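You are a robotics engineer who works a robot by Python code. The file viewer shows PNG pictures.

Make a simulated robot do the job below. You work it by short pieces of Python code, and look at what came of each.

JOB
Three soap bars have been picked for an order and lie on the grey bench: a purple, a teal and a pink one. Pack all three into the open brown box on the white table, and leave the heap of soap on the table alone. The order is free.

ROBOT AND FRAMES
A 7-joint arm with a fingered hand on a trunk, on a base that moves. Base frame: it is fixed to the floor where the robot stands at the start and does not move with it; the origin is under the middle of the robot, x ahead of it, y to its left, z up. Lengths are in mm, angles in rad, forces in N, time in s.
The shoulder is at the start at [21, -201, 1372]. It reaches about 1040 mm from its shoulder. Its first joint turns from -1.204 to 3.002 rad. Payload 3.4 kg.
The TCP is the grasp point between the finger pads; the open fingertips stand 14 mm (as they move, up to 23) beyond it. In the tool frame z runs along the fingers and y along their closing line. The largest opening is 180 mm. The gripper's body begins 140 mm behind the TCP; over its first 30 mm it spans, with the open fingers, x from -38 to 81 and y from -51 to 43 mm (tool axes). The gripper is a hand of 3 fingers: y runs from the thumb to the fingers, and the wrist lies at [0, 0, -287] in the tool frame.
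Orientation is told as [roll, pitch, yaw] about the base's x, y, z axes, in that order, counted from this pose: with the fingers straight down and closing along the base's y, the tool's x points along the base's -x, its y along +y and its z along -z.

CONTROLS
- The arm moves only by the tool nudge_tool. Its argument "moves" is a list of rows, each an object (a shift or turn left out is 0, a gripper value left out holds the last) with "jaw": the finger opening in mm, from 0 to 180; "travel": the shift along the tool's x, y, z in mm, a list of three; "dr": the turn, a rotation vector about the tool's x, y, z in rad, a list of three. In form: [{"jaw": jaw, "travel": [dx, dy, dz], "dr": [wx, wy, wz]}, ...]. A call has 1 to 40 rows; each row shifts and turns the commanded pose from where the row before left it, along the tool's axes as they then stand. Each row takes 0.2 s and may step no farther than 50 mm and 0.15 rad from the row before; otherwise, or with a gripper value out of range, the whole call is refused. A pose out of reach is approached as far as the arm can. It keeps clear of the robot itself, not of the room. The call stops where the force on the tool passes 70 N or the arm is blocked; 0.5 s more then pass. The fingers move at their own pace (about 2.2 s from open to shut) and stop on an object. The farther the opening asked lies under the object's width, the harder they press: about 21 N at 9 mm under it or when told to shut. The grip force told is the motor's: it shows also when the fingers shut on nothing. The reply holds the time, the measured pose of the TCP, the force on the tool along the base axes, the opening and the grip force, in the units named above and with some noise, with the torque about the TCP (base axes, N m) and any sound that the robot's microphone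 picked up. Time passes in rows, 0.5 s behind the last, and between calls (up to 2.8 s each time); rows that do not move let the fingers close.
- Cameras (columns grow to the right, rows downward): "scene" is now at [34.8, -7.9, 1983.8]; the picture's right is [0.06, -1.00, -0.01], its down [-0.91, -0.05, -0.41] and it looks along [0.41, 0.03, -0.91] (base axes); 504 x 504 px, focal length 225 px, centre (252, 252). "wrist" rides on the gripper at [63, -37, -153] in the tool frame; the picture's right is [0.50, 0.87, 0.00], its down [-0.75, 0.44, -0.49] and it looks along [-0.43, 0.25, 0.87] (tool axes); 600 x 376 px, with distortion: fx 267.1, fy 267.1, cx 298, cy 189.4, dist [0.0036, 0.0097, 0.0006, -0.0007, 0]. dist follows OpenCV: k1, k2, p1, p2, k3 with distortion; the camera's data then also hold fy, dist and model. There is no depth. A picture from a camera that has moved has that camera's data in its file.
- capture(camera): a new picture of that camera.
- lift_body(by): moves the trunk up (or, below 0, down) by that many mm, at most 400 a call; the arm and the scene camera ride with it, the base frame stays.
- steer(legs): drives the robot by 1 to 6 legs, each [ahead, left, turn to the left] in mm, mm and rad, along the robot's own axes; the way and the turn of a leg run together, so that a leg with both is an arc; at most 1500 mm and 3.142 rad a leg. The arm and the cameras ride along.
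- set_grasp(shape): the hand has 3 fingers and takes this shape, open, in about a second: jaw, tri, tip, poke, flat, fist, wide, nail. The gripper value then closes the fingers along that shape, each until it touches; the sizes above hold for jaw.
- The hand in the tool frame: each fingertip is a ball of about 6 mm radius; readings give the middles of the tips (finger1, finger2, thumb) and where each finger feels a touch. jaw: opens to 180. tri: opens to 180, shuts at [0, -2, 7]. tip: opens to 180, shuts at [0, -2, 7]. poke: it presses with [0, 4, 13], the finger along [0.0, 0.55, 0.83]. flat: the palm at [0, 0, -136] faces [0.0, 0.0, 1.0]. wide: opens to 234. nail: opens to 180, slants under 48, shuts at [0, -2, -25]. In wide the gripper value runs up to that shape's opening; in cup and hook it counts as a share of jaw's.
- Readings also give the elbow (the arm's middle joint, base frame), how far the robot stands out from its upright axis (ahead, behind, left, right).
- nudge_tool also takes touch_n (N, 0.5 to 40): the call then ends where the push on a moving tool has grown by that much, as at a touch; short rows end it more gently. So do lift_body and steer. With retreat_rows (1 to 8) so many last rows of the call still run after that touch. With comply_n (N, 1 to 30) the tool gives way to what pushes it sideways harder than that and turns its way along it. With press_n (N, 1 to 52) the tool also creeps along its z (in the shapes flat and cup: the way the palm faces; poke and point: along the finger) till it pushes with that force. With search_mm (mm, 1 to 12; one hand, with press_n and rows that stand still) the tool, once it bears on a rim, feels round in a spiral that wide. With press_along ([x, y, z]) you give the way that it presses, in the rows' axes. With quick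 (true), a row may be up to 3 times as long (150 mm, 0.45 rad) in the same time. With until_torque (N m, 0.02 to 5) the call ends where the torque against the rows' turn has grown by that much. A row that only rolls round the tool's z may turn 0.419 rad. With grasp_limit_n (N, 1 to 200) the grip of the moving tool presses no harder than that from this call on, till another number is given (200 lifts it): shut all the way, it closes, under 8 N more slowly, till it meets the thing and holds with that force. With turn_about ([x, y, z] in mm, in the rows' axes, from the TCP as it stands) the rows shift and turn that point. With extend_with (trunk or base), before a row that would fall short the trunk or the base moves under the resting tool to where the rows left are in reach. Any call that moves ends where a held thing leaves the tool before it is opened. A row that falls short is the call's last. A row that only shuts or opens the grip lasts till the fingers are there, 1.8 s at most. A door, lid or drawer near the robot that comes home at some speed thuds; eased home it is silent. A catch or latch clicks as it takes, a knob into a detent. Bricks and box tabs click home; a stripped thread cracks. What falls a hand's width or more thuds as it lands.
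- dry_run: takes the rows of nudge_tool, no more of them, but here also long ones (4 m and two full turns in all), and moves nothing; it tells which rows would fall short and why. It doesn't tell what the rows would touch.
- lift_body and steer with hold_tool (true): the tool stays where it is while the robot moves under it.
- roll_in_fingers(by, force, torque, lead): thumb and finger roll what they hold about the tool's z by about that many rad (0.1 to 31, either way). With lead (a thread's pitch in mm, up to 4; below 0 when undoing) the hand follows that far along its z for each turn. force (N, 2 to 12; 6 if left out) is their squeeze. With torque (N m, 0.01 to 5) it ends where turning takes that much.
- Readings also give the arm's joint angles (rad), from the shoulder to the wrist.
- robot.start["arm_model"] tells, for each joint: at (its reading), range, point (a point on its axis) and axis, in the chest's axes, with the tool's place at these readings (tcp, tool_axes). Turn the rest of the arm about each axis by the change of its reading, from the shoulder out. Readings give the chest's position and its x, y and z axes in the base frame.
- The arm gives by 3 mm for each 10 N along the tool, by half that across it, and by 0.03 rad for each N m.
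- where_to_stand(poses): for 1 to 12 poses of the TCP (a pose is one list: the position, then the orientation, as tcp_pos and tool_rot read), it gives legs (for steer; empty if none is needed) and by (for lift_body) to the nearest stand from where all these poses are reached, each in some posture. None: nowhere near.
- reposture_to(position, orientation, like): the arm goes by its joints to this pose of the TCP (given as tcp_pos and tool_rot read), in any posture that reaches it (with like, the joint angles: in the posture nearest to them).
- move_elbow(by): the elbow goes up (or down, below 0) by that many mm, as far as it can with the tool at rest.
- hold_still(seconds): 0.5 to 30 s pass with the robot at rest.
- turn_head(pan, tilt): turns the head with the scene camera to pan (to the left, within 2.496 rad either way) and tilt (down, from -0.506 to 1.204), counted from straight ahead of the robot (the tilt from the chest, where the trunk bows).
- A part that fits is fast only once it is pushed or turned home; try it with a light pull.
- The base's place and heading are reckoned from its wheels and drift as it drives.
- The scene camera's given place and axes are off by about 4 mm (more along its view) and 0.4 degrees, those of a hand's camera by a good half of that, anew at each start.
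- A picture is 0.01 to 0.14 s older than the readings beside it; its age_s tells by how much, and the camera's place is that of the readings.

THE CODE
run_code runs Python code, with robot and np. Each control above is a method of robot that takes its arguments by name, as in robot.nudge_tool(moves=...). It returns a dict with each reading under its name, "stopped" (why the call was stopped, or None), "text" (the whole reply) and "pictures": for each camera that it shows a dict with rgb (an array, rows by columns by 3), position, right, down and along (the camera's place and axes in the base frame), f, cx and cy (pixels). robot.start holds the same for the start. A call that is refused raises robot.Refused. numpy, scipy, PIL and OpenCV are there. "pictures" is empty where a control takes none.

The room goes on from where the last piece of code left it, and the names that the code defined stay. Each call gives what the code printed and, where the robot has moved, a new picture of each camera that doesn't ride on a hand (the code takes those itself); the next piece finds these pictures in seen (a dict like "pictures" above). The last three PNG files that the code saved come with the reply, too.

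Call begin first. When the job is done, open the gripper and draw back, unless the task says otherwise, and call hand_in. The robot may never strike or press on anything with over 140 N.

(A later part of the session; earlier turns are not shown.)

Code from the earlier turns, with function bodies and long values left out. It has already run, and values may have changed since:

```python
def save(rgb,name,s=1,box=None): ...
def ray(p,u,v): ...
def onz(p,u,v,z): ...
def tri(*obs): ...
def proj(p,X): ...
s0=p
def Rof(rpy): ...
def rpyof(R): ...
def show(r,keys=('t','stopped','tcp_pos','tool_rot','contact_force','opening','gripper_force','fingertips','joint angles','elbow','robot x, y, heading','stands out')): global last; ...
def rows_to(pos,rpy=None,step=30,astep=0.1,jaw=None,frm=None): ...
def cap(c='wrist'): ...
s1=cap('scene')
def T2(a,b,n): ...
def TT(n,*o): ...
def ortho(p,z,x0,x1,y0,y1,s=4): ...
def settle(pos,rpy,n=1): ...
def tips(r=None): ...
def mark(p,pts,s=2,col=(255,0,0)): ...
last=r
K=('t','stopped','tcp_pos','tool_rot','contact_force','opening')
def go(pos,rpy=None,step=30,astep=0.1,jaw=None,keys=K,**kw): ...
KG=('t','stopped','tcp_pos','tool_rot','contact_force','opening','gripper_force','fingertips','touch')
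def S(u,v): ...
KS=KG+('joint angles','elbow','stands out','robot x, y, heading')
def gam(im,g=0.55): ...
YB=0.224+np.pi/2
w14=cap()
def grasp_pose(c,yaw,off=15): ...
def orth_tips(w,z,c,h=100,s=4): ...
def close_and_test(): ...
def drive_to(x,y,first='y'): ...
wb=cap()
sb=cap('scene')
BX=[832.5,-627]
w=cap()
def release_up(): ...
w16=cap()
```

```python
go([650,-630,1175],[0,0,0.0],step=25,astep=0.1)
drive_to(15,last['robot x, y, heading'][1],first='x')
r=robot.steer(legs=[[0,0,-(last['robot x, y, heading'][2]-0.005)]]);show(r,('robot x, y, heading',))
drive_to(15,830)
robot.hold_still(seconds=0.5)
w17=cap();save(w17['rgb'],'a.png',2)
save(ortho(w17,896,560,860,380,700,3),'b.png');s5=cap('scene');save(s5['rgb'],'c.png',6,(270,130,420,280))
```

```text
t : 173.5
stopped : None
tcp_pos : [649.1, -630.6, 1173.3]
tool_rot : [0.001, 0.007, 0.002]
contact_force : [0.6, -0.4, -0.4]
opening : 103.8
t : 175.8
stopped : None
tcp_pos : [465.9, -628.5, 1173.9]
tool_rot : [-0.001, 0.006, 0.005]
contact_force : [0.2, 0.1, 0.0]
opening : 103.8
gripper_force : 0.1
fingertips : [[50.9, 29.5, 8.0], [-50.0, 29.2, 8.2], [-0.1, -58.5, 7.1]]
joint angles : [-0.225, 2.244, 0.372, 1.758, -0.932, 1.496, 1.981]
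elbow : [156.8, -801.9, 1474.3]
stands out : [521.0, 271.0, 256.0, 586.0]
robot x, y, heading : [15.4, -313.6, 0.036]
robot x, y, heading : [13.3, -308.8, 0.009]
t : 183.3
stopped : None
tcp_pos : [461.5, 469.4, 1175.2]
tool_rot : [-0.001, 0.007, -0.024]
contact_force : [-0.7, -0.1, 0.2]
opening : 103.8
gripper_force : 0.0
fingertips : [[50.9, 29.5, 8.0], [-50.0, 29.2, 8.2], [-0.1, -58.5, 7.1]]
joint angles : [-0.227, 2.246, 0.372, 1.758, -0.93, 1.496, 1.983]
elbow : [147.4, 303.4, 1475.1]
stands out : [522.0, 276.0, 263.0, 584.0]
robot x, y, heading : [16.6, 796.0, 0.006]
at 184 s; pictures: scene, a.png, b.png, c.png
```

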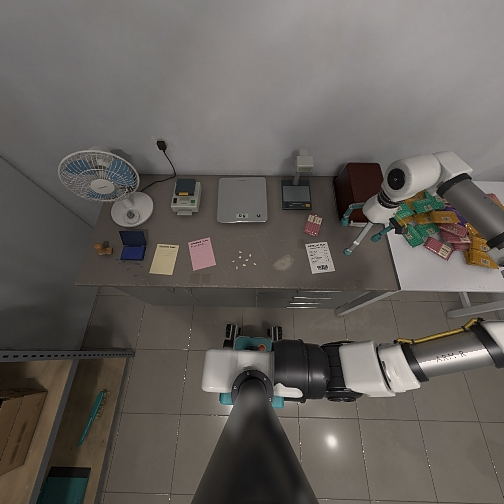

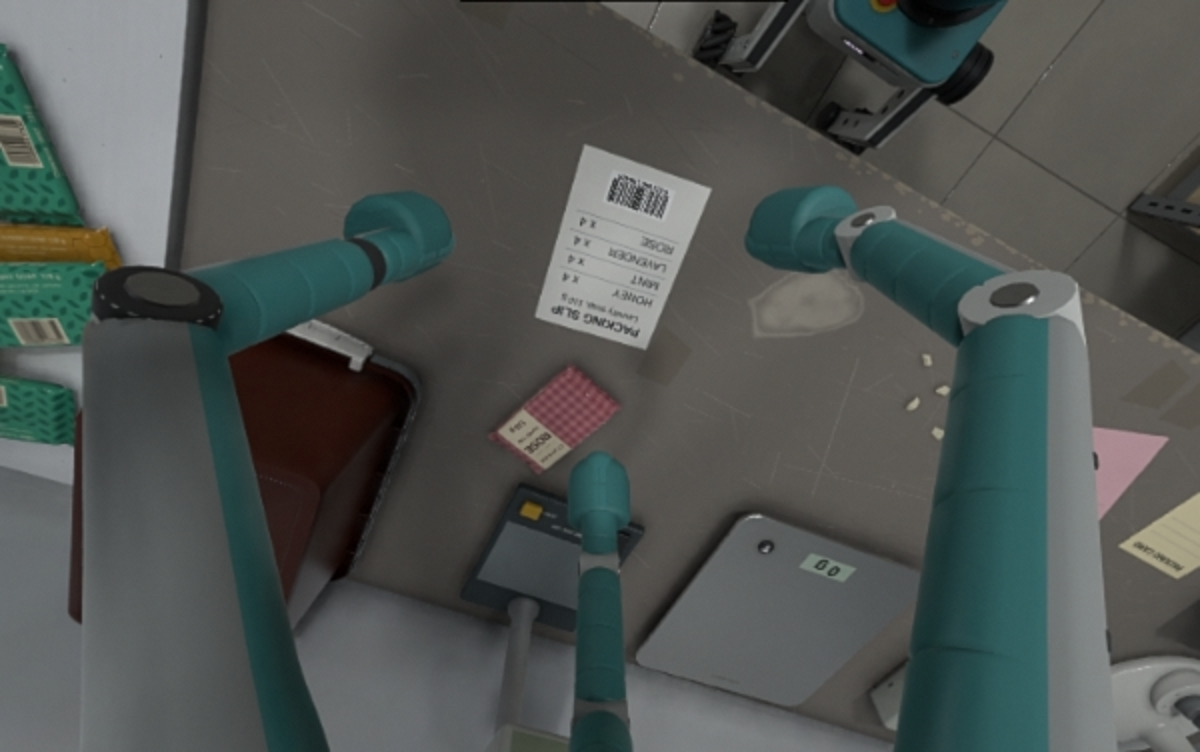

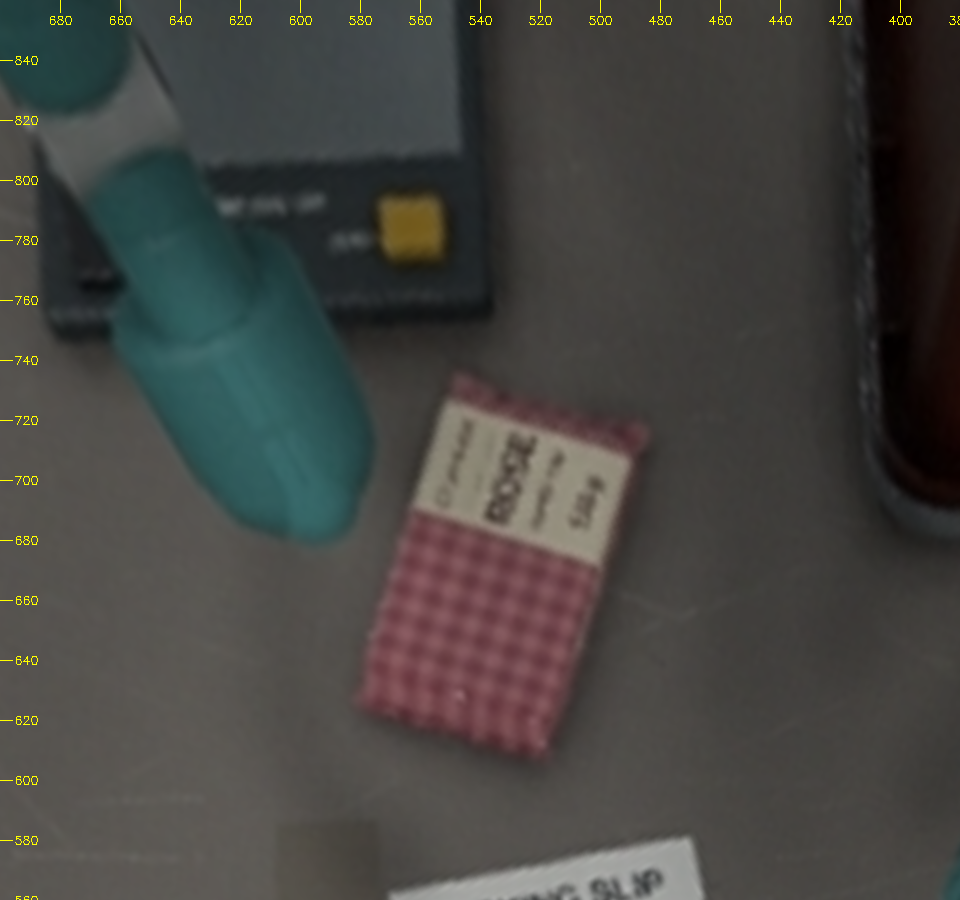

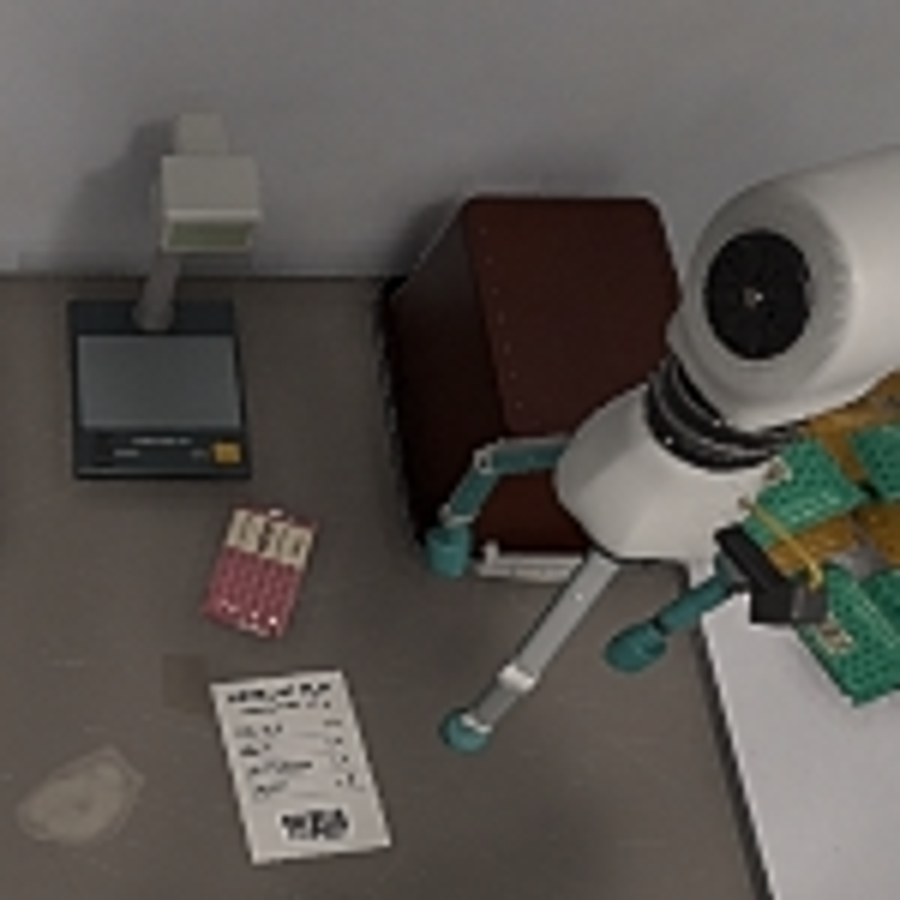

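```python
print('head',tri((s5,270+255/6,130+250/6),(w17,503/2,728/2)),tri((s5,270+262/6,130+210/6),(s1,170+502/5,140+172/5),(s0,100+238/5,140+155/5)))
yp=-0.30+np.pi;G=grasp_pose((671,532),yp);print(G)
rows=rows_to([560,510,1130],[0,0,yp],step=25,astep=0.12)
rows2=rows_to(G+[1000],[0,0,yp],step=40,frm=([560,510,1130],[0,0,yp]))+rows_to(G+[900],[0,0,yp],step=40,frm=(G+[1000],[0,0,yp]))
print(len(rows),np.sum([r['dr'] for r in rows],0),robot.dry_run(moves=rows+rows2)['text'])
```

```text
head (array([ 825.6,  578.7, 1092.9]), [2.4, 2.4]) (array([ 844.7,  571.1, 1117.4]), [6.0, 8.4, 3.0])
[np.float64(666.5671969000799), np.float64(517.669952663116)]
24 [ 0.  -0.  -2.9] every row is in reach
fingertips at the last pose, as now bent (base frame): [[707.0, 474.0, 890.0], [611.0, 504.0, 890.0], [684.0, 572.0, 891.0]]
at 184 s; pictures: scene
```

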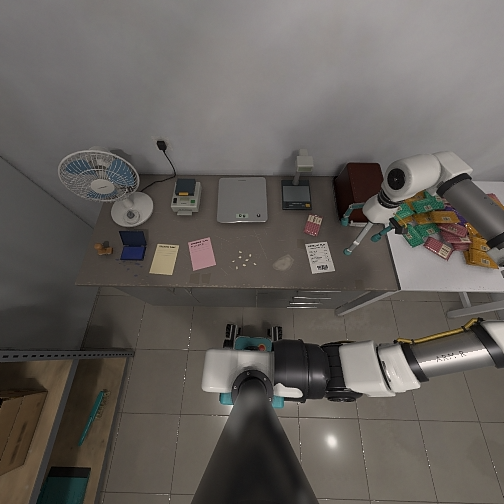

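```python
go([560,510,1130],[0,0,yp],step=25,astep=0.12,jaw=113,keys=KS)
go([620,517,1000],[0,0,yp],step=20)
go(G+[940],[0,0,yp],step=5,touch_n=4,keys=KS)
show(robot.hold_still(seconds=2.5),K)
w=cap();save(w['rgb'],'a.png',2);save(orth_tips(w,897,(680,520),120,3.5),'b.png')
```

```text
t : 189.8
stopped : None
tcp_pos : [559.8, 508.1, 1127.1]
tool_rot : [0.001, -0.004, 2.844]
contact_force : [-0.7, -0.2, -0.4]
opening : 112.1
gripper_force : 0.0
fingertips : [[53.8, 31.3, 7.8], [-53.9, 31.1, 6.9], [0.4, -63.3, 7.3]]
joint angles : [-0.737, 2.281, 0.833, 1.517, -1.086, 1.527, -0.805]
elbow : [252.9, 320.6, 1419.5]
stands out : [637.0, 275.0, 263.0, 568.0]
robot x, y, heading : [23.4, 795.1, 0.014]
t : 191.9
stopped : None
tcp_pos : [620.4, 516.6, 1000.7]
tool_rot : [-0.003, -0.001, 2.844]
contact_force : [0.2, -0.4, -0.6]
opening : 112.1
t : 195.6
stopped : None
tcp_pos : [667.5, 517.7, 939.7]
tool_rot : [0.005, 0.002, 2.837]
contact_force : [-0.6, 0.1, 0.8]
opening : 112.1
gripper_force : 0.1
fingertips : [[53.8, 31.3, 7.8], [-53.9, 31.1, 6.9], [0.4, -63.3, 7.3]]
joint angles : [-1.15, 2.477, 0.801, 1.194, -1.082, 1.225, -0.927]
elbow : [352.3, 380.7, 1335.9]
stands out : [745.0, 275.0, 263.0, 509.0]
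robot x, y, heading : [23.4, 795.1, 0.014]
t : 198.1
stopped : None
tcp_pos : [667.3, 517.2, 939.3]
tool_rot : [0.005, 0.002, 2.837]
contact_force : [0.1, 0.3, 0.4]
opening : 112.1
at 198 s; pictures: scene, a.png, b.png
```

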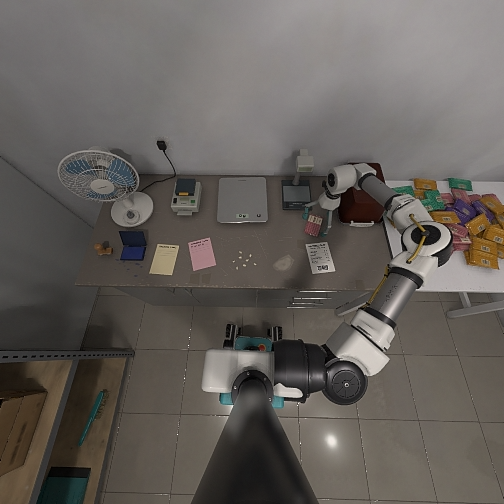

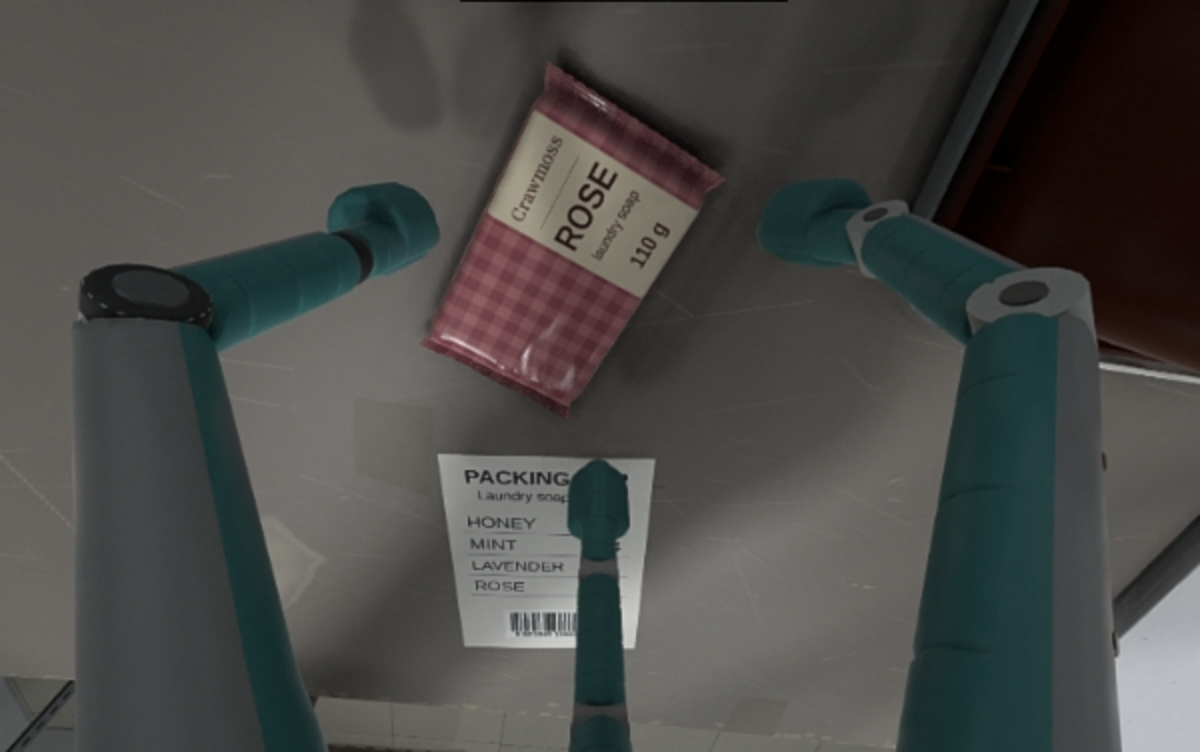

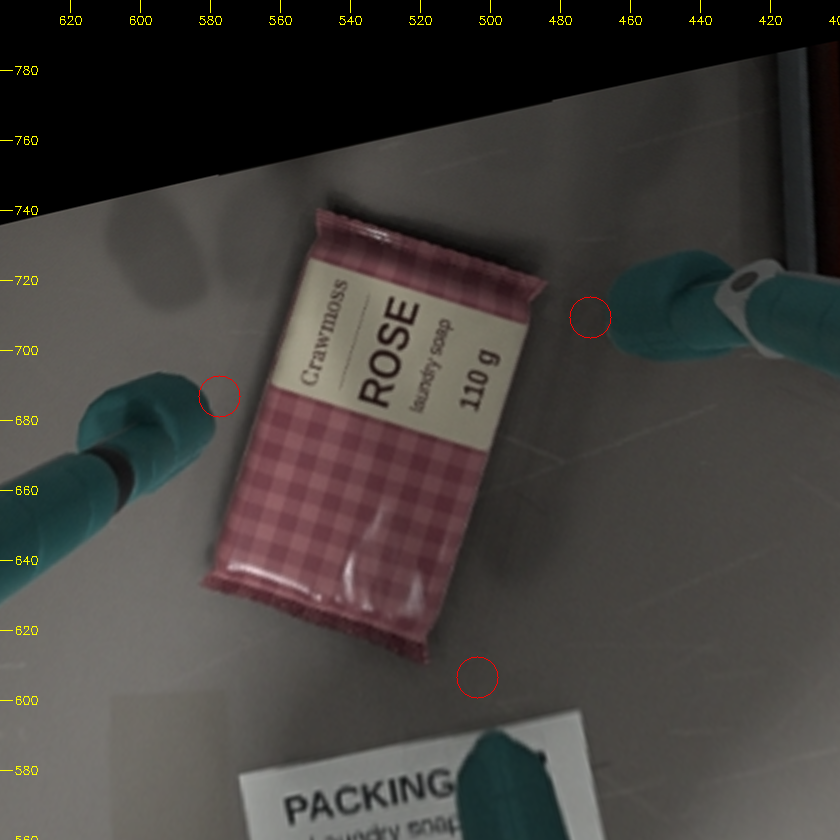

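```python
G=grasp_pose((675.7,533.4),yp)
go(G+[921],[0,0,yp],step=8)
go(G+[897],[0,0,yp],step=2,touch_n=3,keys=KS)
w=cap();save(w['rgb'],'a.png',2);save(orth_tips(w,897,(680,520),120,3.5),'b.png')
```

```text
t : 199.3
stopped : None
tcp_pos : [671.0, 520.4, 923.1]
tool_rot : [-0.003, 0.005, 2.844]
contact_force : [-0.1, -0.2, -0.5]
opening : 112.1
t : 202.5
stopped : stopped in row 13: the force on the tool changed by as much as was asked; the commanded pose now lies on the row's line, as far along as the tool got
tcp_pos : [671.5, 518.9, 902.3]
tool_rot : [-0.003, 0.0, 2.84]
contact_force : [-0.5, -0.2, 1.6]
opening : 112.1
gripper_force : 0.1
fingertips : [[53.8, 30.1, 6.8], [-54.3, 30.9, 7.6], [0.4, -63.3, 7.3]]
touch : [[55.9, 31.8, 13.7], None, None]
joint angles : [-1.147, 2.555, 0.599, 1.178, -0.915, 1.073, -1.002]
elbow : [363.5, 399.8, 1344.7]
stands out : [748.0, 275.0, 263.0, 487.0]
robot x, y, heading : [23.3, 795.1, 0.014]
at 202 s; pictures: scene, a.png, b.png
```

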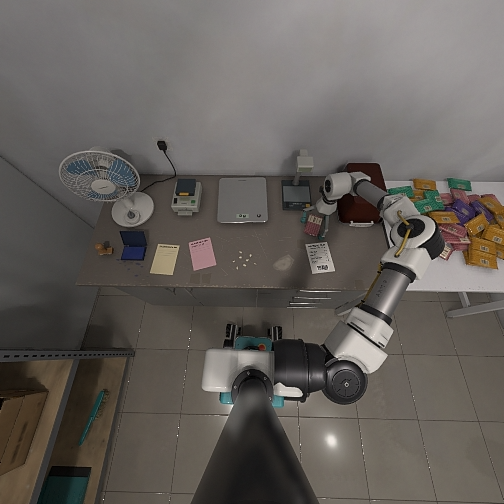

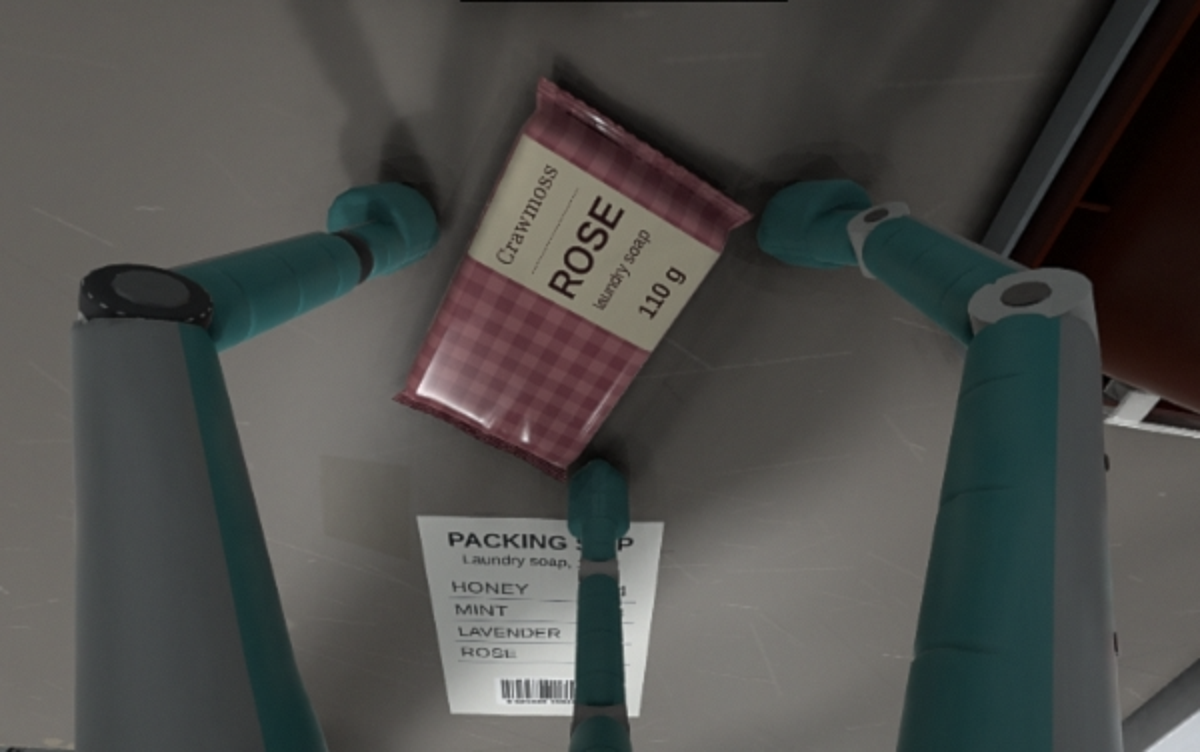

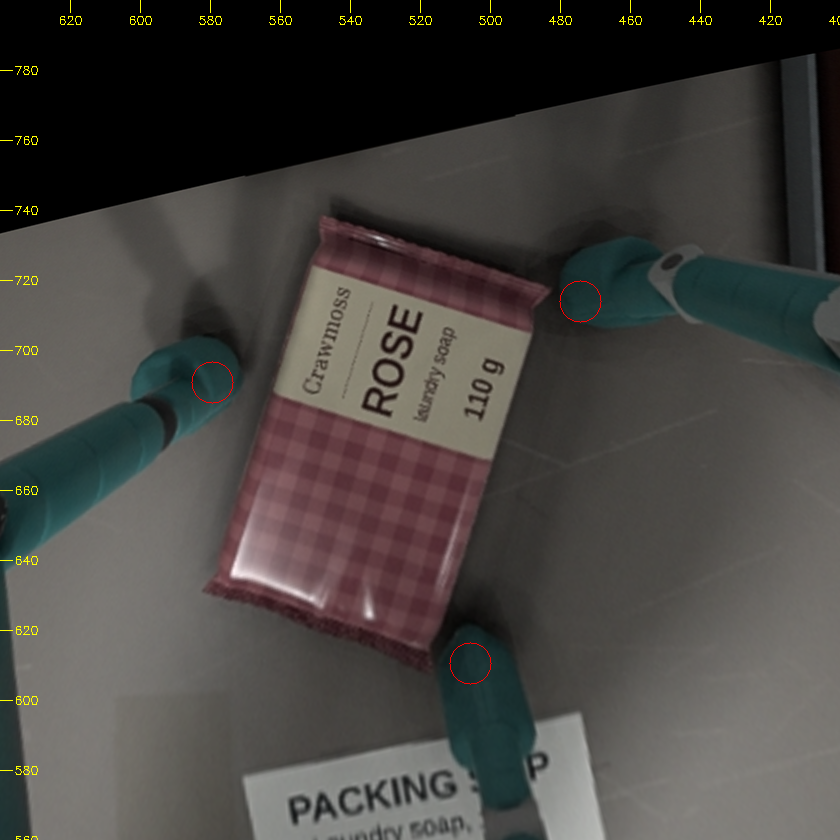

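```python
close_and_test()
w=cap();save(w['rgb'],'a.png',2)
```

```text
t : 205.8
stopped : None
tcp_pos : [670.3, 519.3, 902.9]
tool_rot : [-0.005, -0.002, 2.84]
contact_force : [0.3, 0.2, 0.8]
opening : 85.1
gripper_force : 11.9
fingertips : [[38.7, 22.6, 8.1], [-38.4, 22.9, 6.4], [0.5, -52.4, 6.0]]
touch : [[39.1, 18.6, 6.9], [-38.3, 18.4, 6.8], [0.3, -49.7, 6.5]]
t : 207.5
stopped : None
tcp_pos : [670.5, 521.4, 931.8]
tool_rot : [-0.005, -0.002, 2.84]
contact_force : [-1.1, 0.1, -1.1]
opening : 86.0
t : 208.5
stopped : None
tcp_pos : [670.4, 521.4, 931.8]
tool_rot : [-0.005, -0.002, 2.84]
contact_force : [-0.4, 0.3, -1.0]
opening : 86.0
gripper_force : 11.5
fingertips : [[39.7, 21.8, 8.1], [-40.1, 21.9, 6.5], [0.7, -53.6, 6.4]]
touch : [[39.0, 18.0, 7.6], [-39.4, 18.5, 7.1], [0.5, -51.0, 7.4]]
mean force : [-0.29, -0.08, -1.04]
at 208 s; pictures: scene, a.png
```

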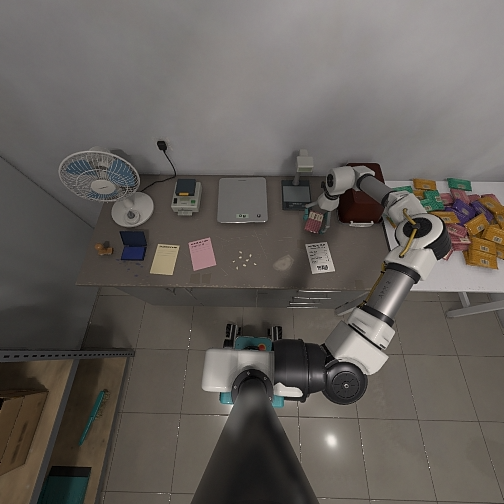

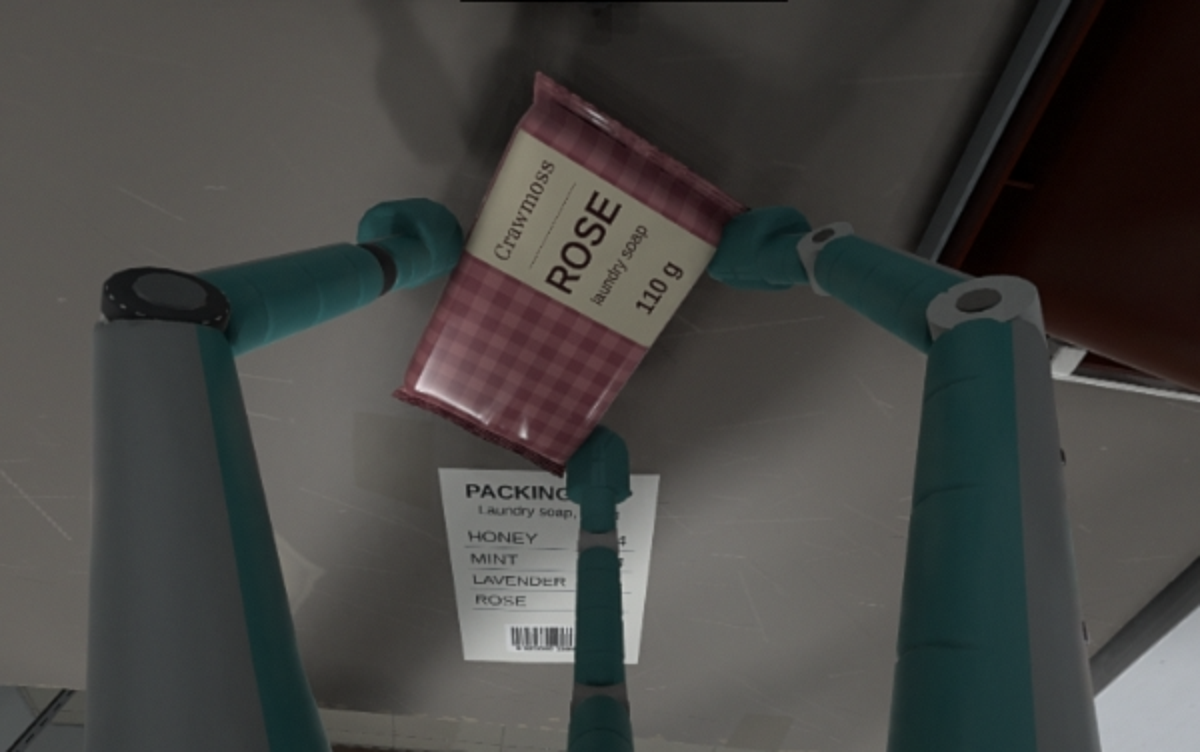

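```python
go([600,520,1020],[0,0,yp],step=20)
go([470,480,1175],[0,0,YB],step=22,astep=0.08,keys=KS)
drive_to(last['robot x, y, heading'][0],-305)
drive_to(197,last['robot x, y, heading'][1])
robot.hold_still(seconds=0.5)
w=cap();save(w['rgb'],'a.png',2)
```

```text
t : 211.2
stopped : None
tcp_pos : [599.1, 517.6, 1021.4]
tool_rot : [0.004, 0.0, 2.839]
contact_force : [-0.3, -0.2, 0.2]
opening : 82.0
t : 214.7
stopped : None
tcp_pos : [472.7, 479.5, 1175.8]
tool_rot : [0.002, -0.003, 1.804]
contact_force : [-0.5, 0.3, -0.5]
opening : 83.2
gripper_force : 12.1
fingertips : [[35.3, 22.3, 6.8], [-34.6, 21.5, 7.4], [0.6, -55.1, 6.7]]
touch : [[35.5, 18.5, 7.2], [-34.9, 17.1, 6.8], [0.0, -51.7, 7.4]]
joint angles : [-0.227, 2.325, 0.312, 1.752, -0.862, 1.421, 0.127]
elbow : [151.8, 318.5, 1497.2]
stands out : [540.0, 275.0, 263.0, 566.0]
robot x, y, heading : [23.3, 795.1, 0.014]
t : 221.1
stopped : None
tcp_pos : [455.4, -618.9, 1176.9]
tool_rot : [0.005, 0.002, 1.784]
contact_force : [0.2, 0.2, -0.5]
opening : 83.2
gripper_force : 11.7
fingertips : [[35.3, 22.3, 6.8], [-34.6, 21.5, 7.4], [0.6, -55.1, 6.7]]
touch : [[34.9, 17.6, 6.5], [-35.6, 16.7, 6.8], [-0.2, -52.1, 6.8]]
joint angles : [-0.229, 2.332, 0.312, 1.751, -0.859, 1.421, 0.134]
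elbow : [132.5, -774.9, 1501.1]
stands out : [540.0, 276.0, 260.0, 562.0]
robot x, y, heading : [2.1, -301.6, 0.003]
t : 223.2
stopped : None
tcp_pos : [643.4, -622.7, 1175.3]
tool_rot : [0.003, -0.002, 1.787]
contact_force : [-0.3, -0.6, -1.5]
opening : 83.2
gripper_force : 11.6
fingertips : [[35.4, 20.8, 6.8], [-34.6, 21.5, 7.4], [0.6, -55.1, 6.7]]
touch : [[35.1, 17.8, 6.5], [-34.4, 18.0, 6.5], [0.8, -52.4, 6.5]]
joint angles : [-0.227, 2.328, 0.309, 1.751, -0.86, 1.422, 0.133]
elbow : [322.4, -775.1, 1500.8]
stands out : [539.0, 285.0, 260.0, 566.0]
robot x, y, heading : [189.2, -304.3, -0.001]
at 224 s; pictures: scene, a.png
```

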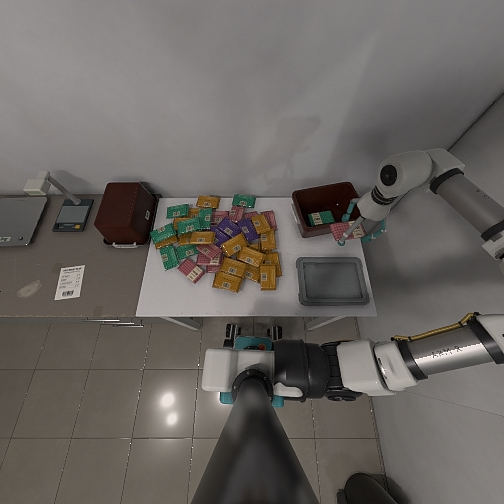

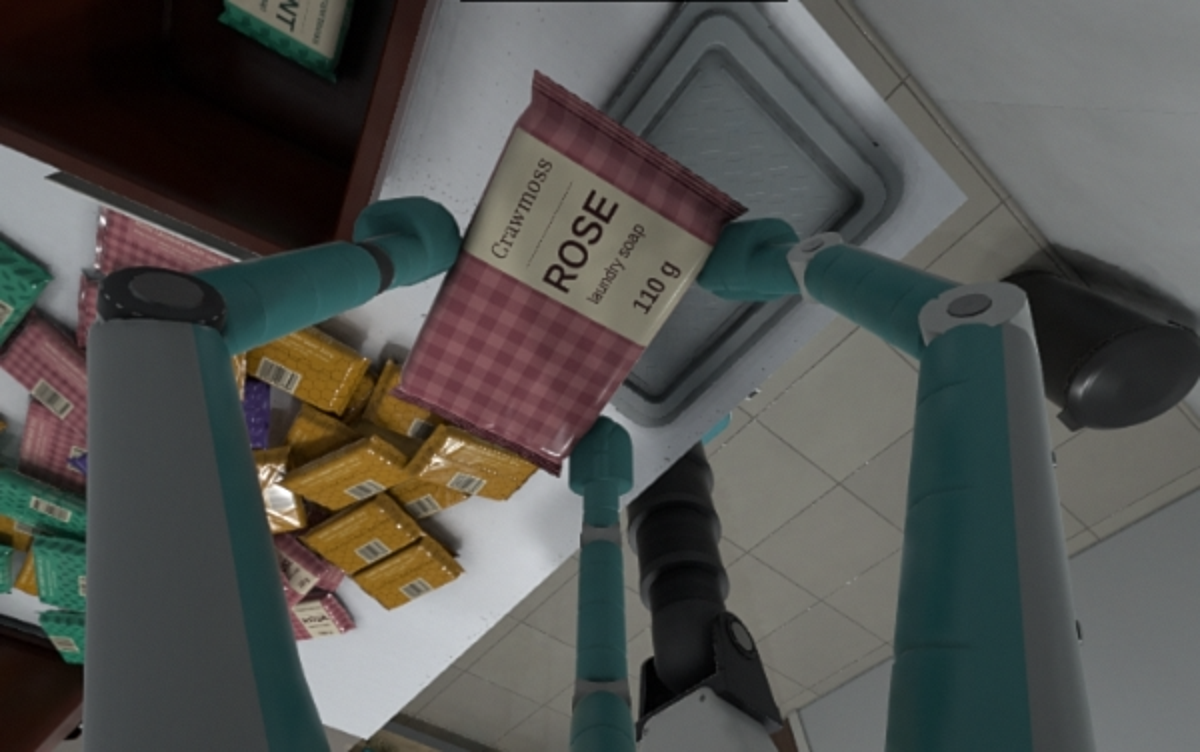

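```python
go([740,-610,1130],[0,0,YB],step=20,keys=KG)
robot.hold_still(seconds=0.6)
wb=cap();save(gam(wb['rgb'],0.7),'a.png',2)
save(np.hstack([gam(ortho(q,z,740,940,-730,-510,3)) for q,z in ((w16,930),(wb,930),(w,930))]),'b.png')
```

```text
t : 225.5
stopped : None
tcp_pos : [741.0, -610.7, 1130.2]
tool_rot : [0.0, -0.002, 1.797]
contact_force : [0.3, -0.3, -0.8]
opening : 83.5
gripper_force : 11.9
fingertips : [[35.4, 20.8, 6.8], [-34.6, 21.5, 7.4], [0.6, -55.1, 6.7]]
touch : [[35.0, 17.9, 7.4], [-34.6, 17.2, 6.7], [-0.1, -51.9, 7.4]]
at 226 s; pictures: scene, a.png, b.png
```

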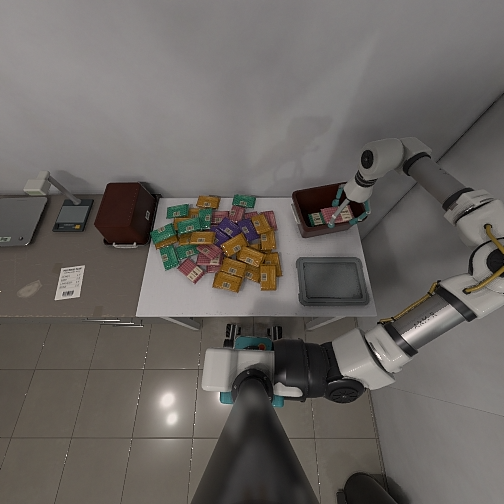

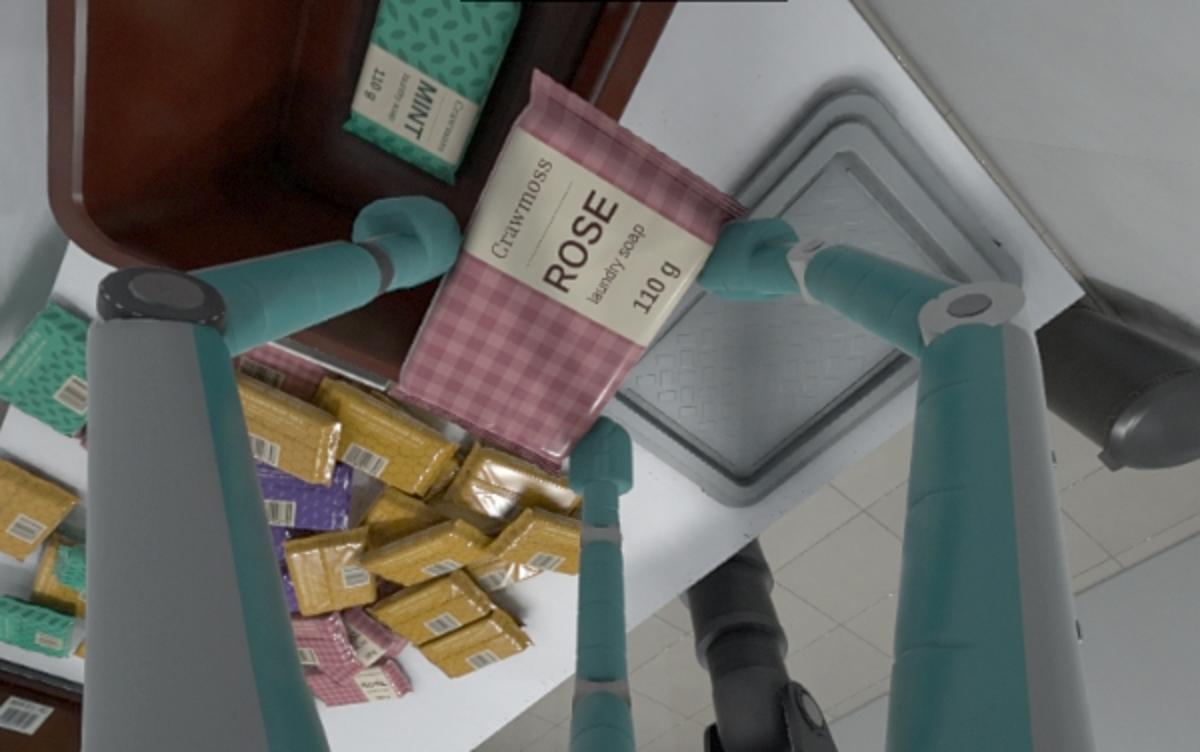

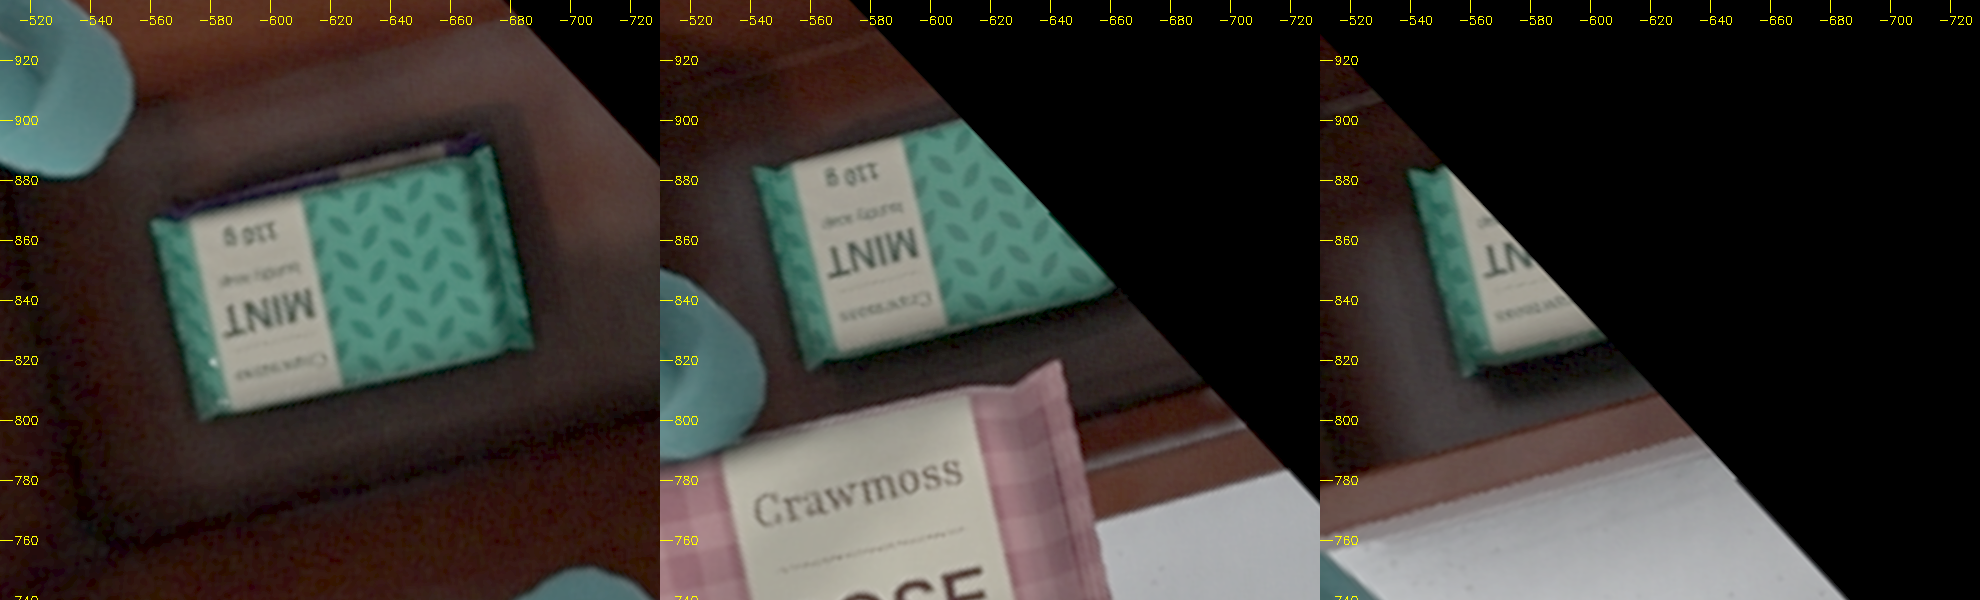

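```python
BX=[850.5,-607];YB=1.815
go(BX+[1100],[0,0,YB],step=20,keys=KG)
go(BX+[1040],[0,0,YB],step=15)
go(BX+[972],[0,0,YB],step=5,touch_n=4,keys=KG)
if not last['stopped']:
    go(BX+[940],[0,0,YB],step=2,touch_n=3,keys=KG)
show(robot.hold_still(seconds=0.6),('tcp_pos','mean force','moment','touch'))
w=cap();save(gam(w['rgb'],0.7),'b.png',2)
```

```text
t : 228.0
stopped : None
tcp_pos : [851.0, -608.1, 1101.1]
tool_rot : [-0.004, 0.004, 1.813]
contact_force : [0.1, -0.5, -0.9]
opening : 83.5
gripper_force : 11.7
fingertips : [[35.4, 20.8, 6.8], [-34.6, 21.5, 7.4], [0.6, -55.1, 6.7]]
touch : [[35.2, 18.1, 6.9], [-35.4, 17.6, 6.9], [-0.3, -52.3, 6.2]]
t : 229.6
stopped : None
tcp_pos : [850.4, -605.2, 1039.6]
tool_rot : [-0.001, 0.003, 1.813]
contact_force : [-0.1, -0.8, -1.6]
opening : 83.5
t : 233.5
stopped : None
tcp_pos : [849.6, -605.6, 971.1]
tool_rot : [0.003, -0.008, 1.815]
contact_force : [0.1, 0.0, 0.1]
opening : 83.5
gripper_force : 12.1
fingertips : [[35.4, 20.8, 6.8], [-34.6, 21.5, 7.4], [0.6, -55.1, 6.7]]
touch : [[35.4, 18.1, 7.0], [-35.1, 17.1, 7.1], [-0.2, -52.1, 7.5]]
t : 237.1
stopped : stopped in row 15: the force on the tool changed by as much as was asked; the commanded pose now lies on the row's line, as far along as the tool got
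tcp_pos : [849.3, -608.2, 950.3]
tool_rot : [-0.001, 0.0, 1.816]
contact_force : [-0.3, 0.1, 0.3]
opening : 83.0
gripper_force : 12.3
fingertips : [[35.4, 20.8, 6.8], [-34.6, 21.5, 7.4], [0.6, -55.1, 6.7]]
touch : [[35.3, 17.5, 6.0], [-34.7, 17.3, 7.1], [0.5, -52.3, 6.9]]
tcp_pos : [849.4, -608.2, 950.3]
mean force : [0.4, 0.14, -0.21]
moment : [0.0, 0.01, 0.0]
touch : [[34.9, 17.4, 6.0], [-34.5, 17.1, 6.8], [0.1, -51.8, 7.2]]
at 238 s; pictures: scene, b.png
```

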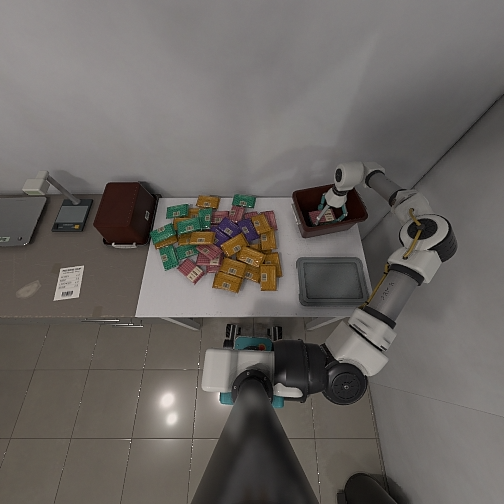

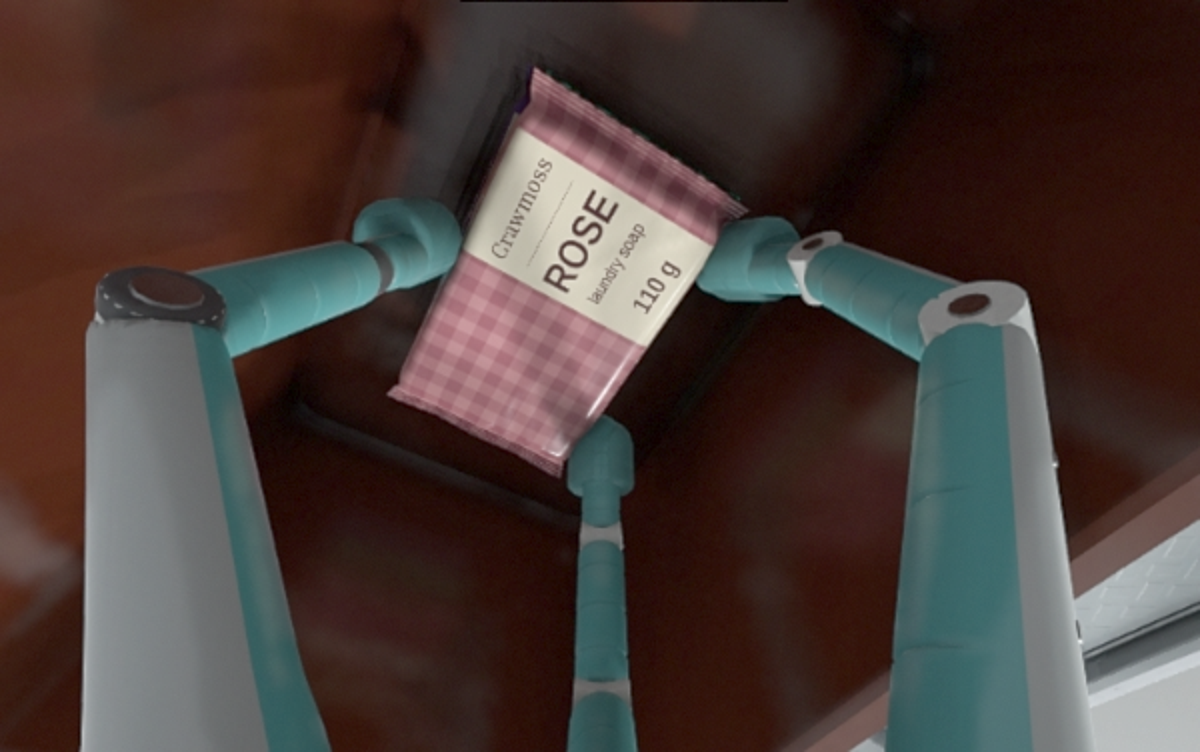

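```python
release_up()
w18=cap();save(gam(w18['rgb'],0.7),'a.png',2)
go([780,-630,1130],[0,0,0.25],step=20,astep=0.1,jaw=180)
robot.hold_still(seconds=2.0)
w19=cap();save(gam(w19['rgb'],0.7),'b.png',2)
```

```text
t : 239.6
stopped : None
tcp_pos : [849.4, -608.3, 949.8]
tool_rot : [-0.001, 0.0, 1.816]
contact_force : [-0.1, -0.4, 0.2]
opening : 103.2
gripper_force : 0.1
fingertips : [[50.6, 28.9, 7.4], [-50.1, 28.6, 8.3], [-0.6, -57.2, 6.7]]
t : 242.0
stopped : None
tcp_pos : [850.5, -608.0, 985.0]
tool_rot : [-0.001, 0.0, 1.816]
contact_force : [0.1, 0.5, 0.5]
opening : 103.2
gripper_force : 0.1
fingertips : [[50.6, 28.9, 7.4], [-50.1, 28.6, 8.3], [-0.6, -57.2, 6.7]]
t : 244.3
stopped : None
tcp_pos : [852.9, -605.4, 1149.9]
tool_rot : [-0.001, 0.0, 1.816]
contact_force : [0.2, 1.4, 0.9]
opening : 103.3
t : 248.6
stopped : None
tcp_pos : [778.4, -629.6, 1129.6]
tool_rot : [-0.004, 0.006, 0.248]
contact_force : [-0.1, -0.1, -1.5]
opening : 179.6
at 251 s; pictures: scene, a.png, b.png
```

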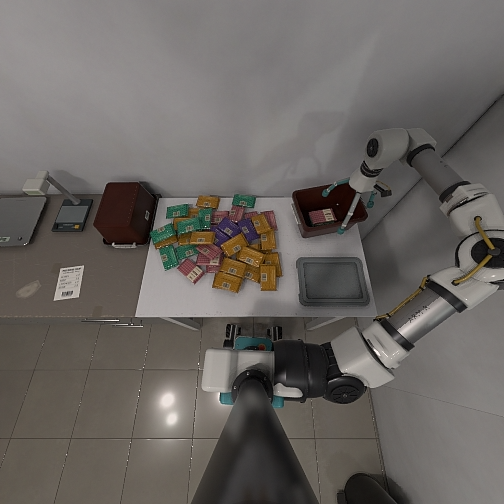

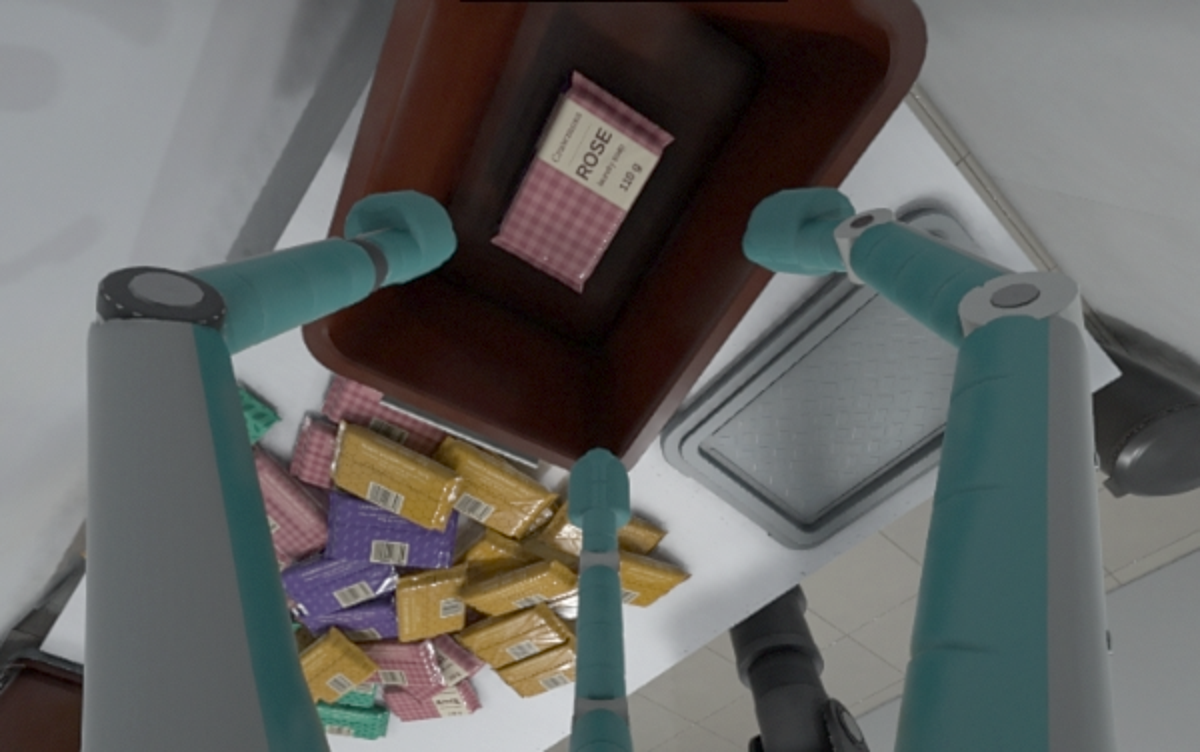

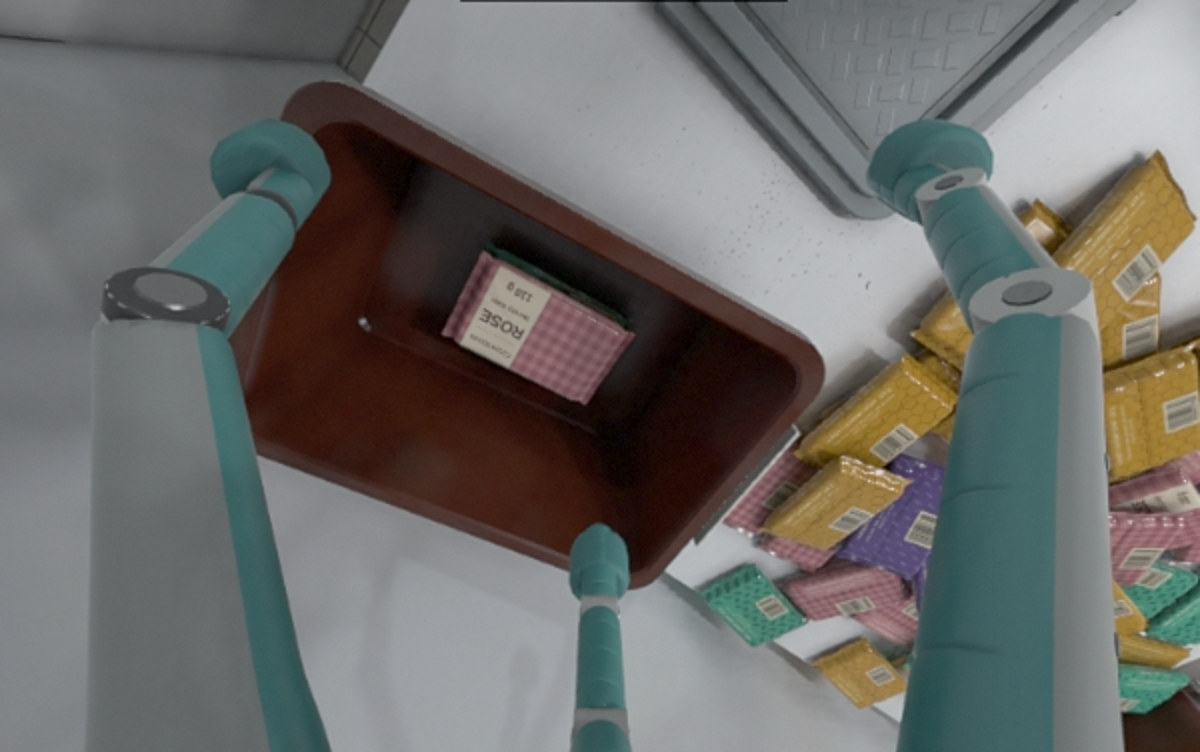

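```python
go([620,-630,1250],[0,0,0],step=25)
drive_to(0,last['robot x, y, heading'][1],first='x')
drive_to(0,-50)
show(robot.hold_still(seconds=2.0),K)
s6=cap('scene')
save(np.vstack([ortho(q,905,330,1080,-900,900,0.9) for q in (s0,s6)]),'a.png')
```

```text
t : 252.9
stopped : None
tcp_pos : [619.3, -629.0, 1249.9]
tool_rot : [-0.001, 0.002, 0.001]
contact_force : [-1.1, 0.0, -0.1]
opening : 179.6
t : 254.8
stopped : None
tcp_pos : [428.1, -631.4, 1249.8]
tool_rot : [0.002, -0.002, -0.002]
contact_force : [-0.4, 0.8, 0.4]
opening : 179.6
gripper_force : 0.0
fingertips : [[83.6, 48.0, 8.0], [-83.5, 48.5, 6.7], [-0.6, -97.3, 7.9]]
joint angles : [-0.18, 2.246, 0.492, 1.676, -0.897, 1.676, 1.958]
elbow : [115.8, -789.9, 1480.8]
stands out : [517.0, 277.0, 260.0, 584.0]
robot x, y, heading : [9.7, -297.3, -0.002]
t : 257.9
stopped : None
tcp_pos : [418.7, -396.1, 1247.3]
tool_rot : [0.007, -0.001, 0.0]
contact_force : [0.2, 0.3, 0.1]
opening : 179.6
gripper_force : 0.2
fingertips : [[83.6, 48.0, 8.0], [-83.5, 48.5, 6.7], [-0.6, -97.3, 7.9]]
joint angles : [-0.18, 2.25, 0.494, 1.677, -0.892, 1.674, 1.963]
elbow : [109.3, -551.2, 1483.2]
stands out : [518.0, 281.0, 263.0, 593.0]
robot x, y, heading : [-5.5, -61.2, -0.001]
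t : 259.9
stopped : None
tcp_pos : [419.7, -381.6, 1250.9]
tool_rot : [-0.004, 0.002, 0.0]
contact_force : [0.4, -0.2, 0.2]
opening : 179.6
at 260 s; pictures: scene, a.png
```

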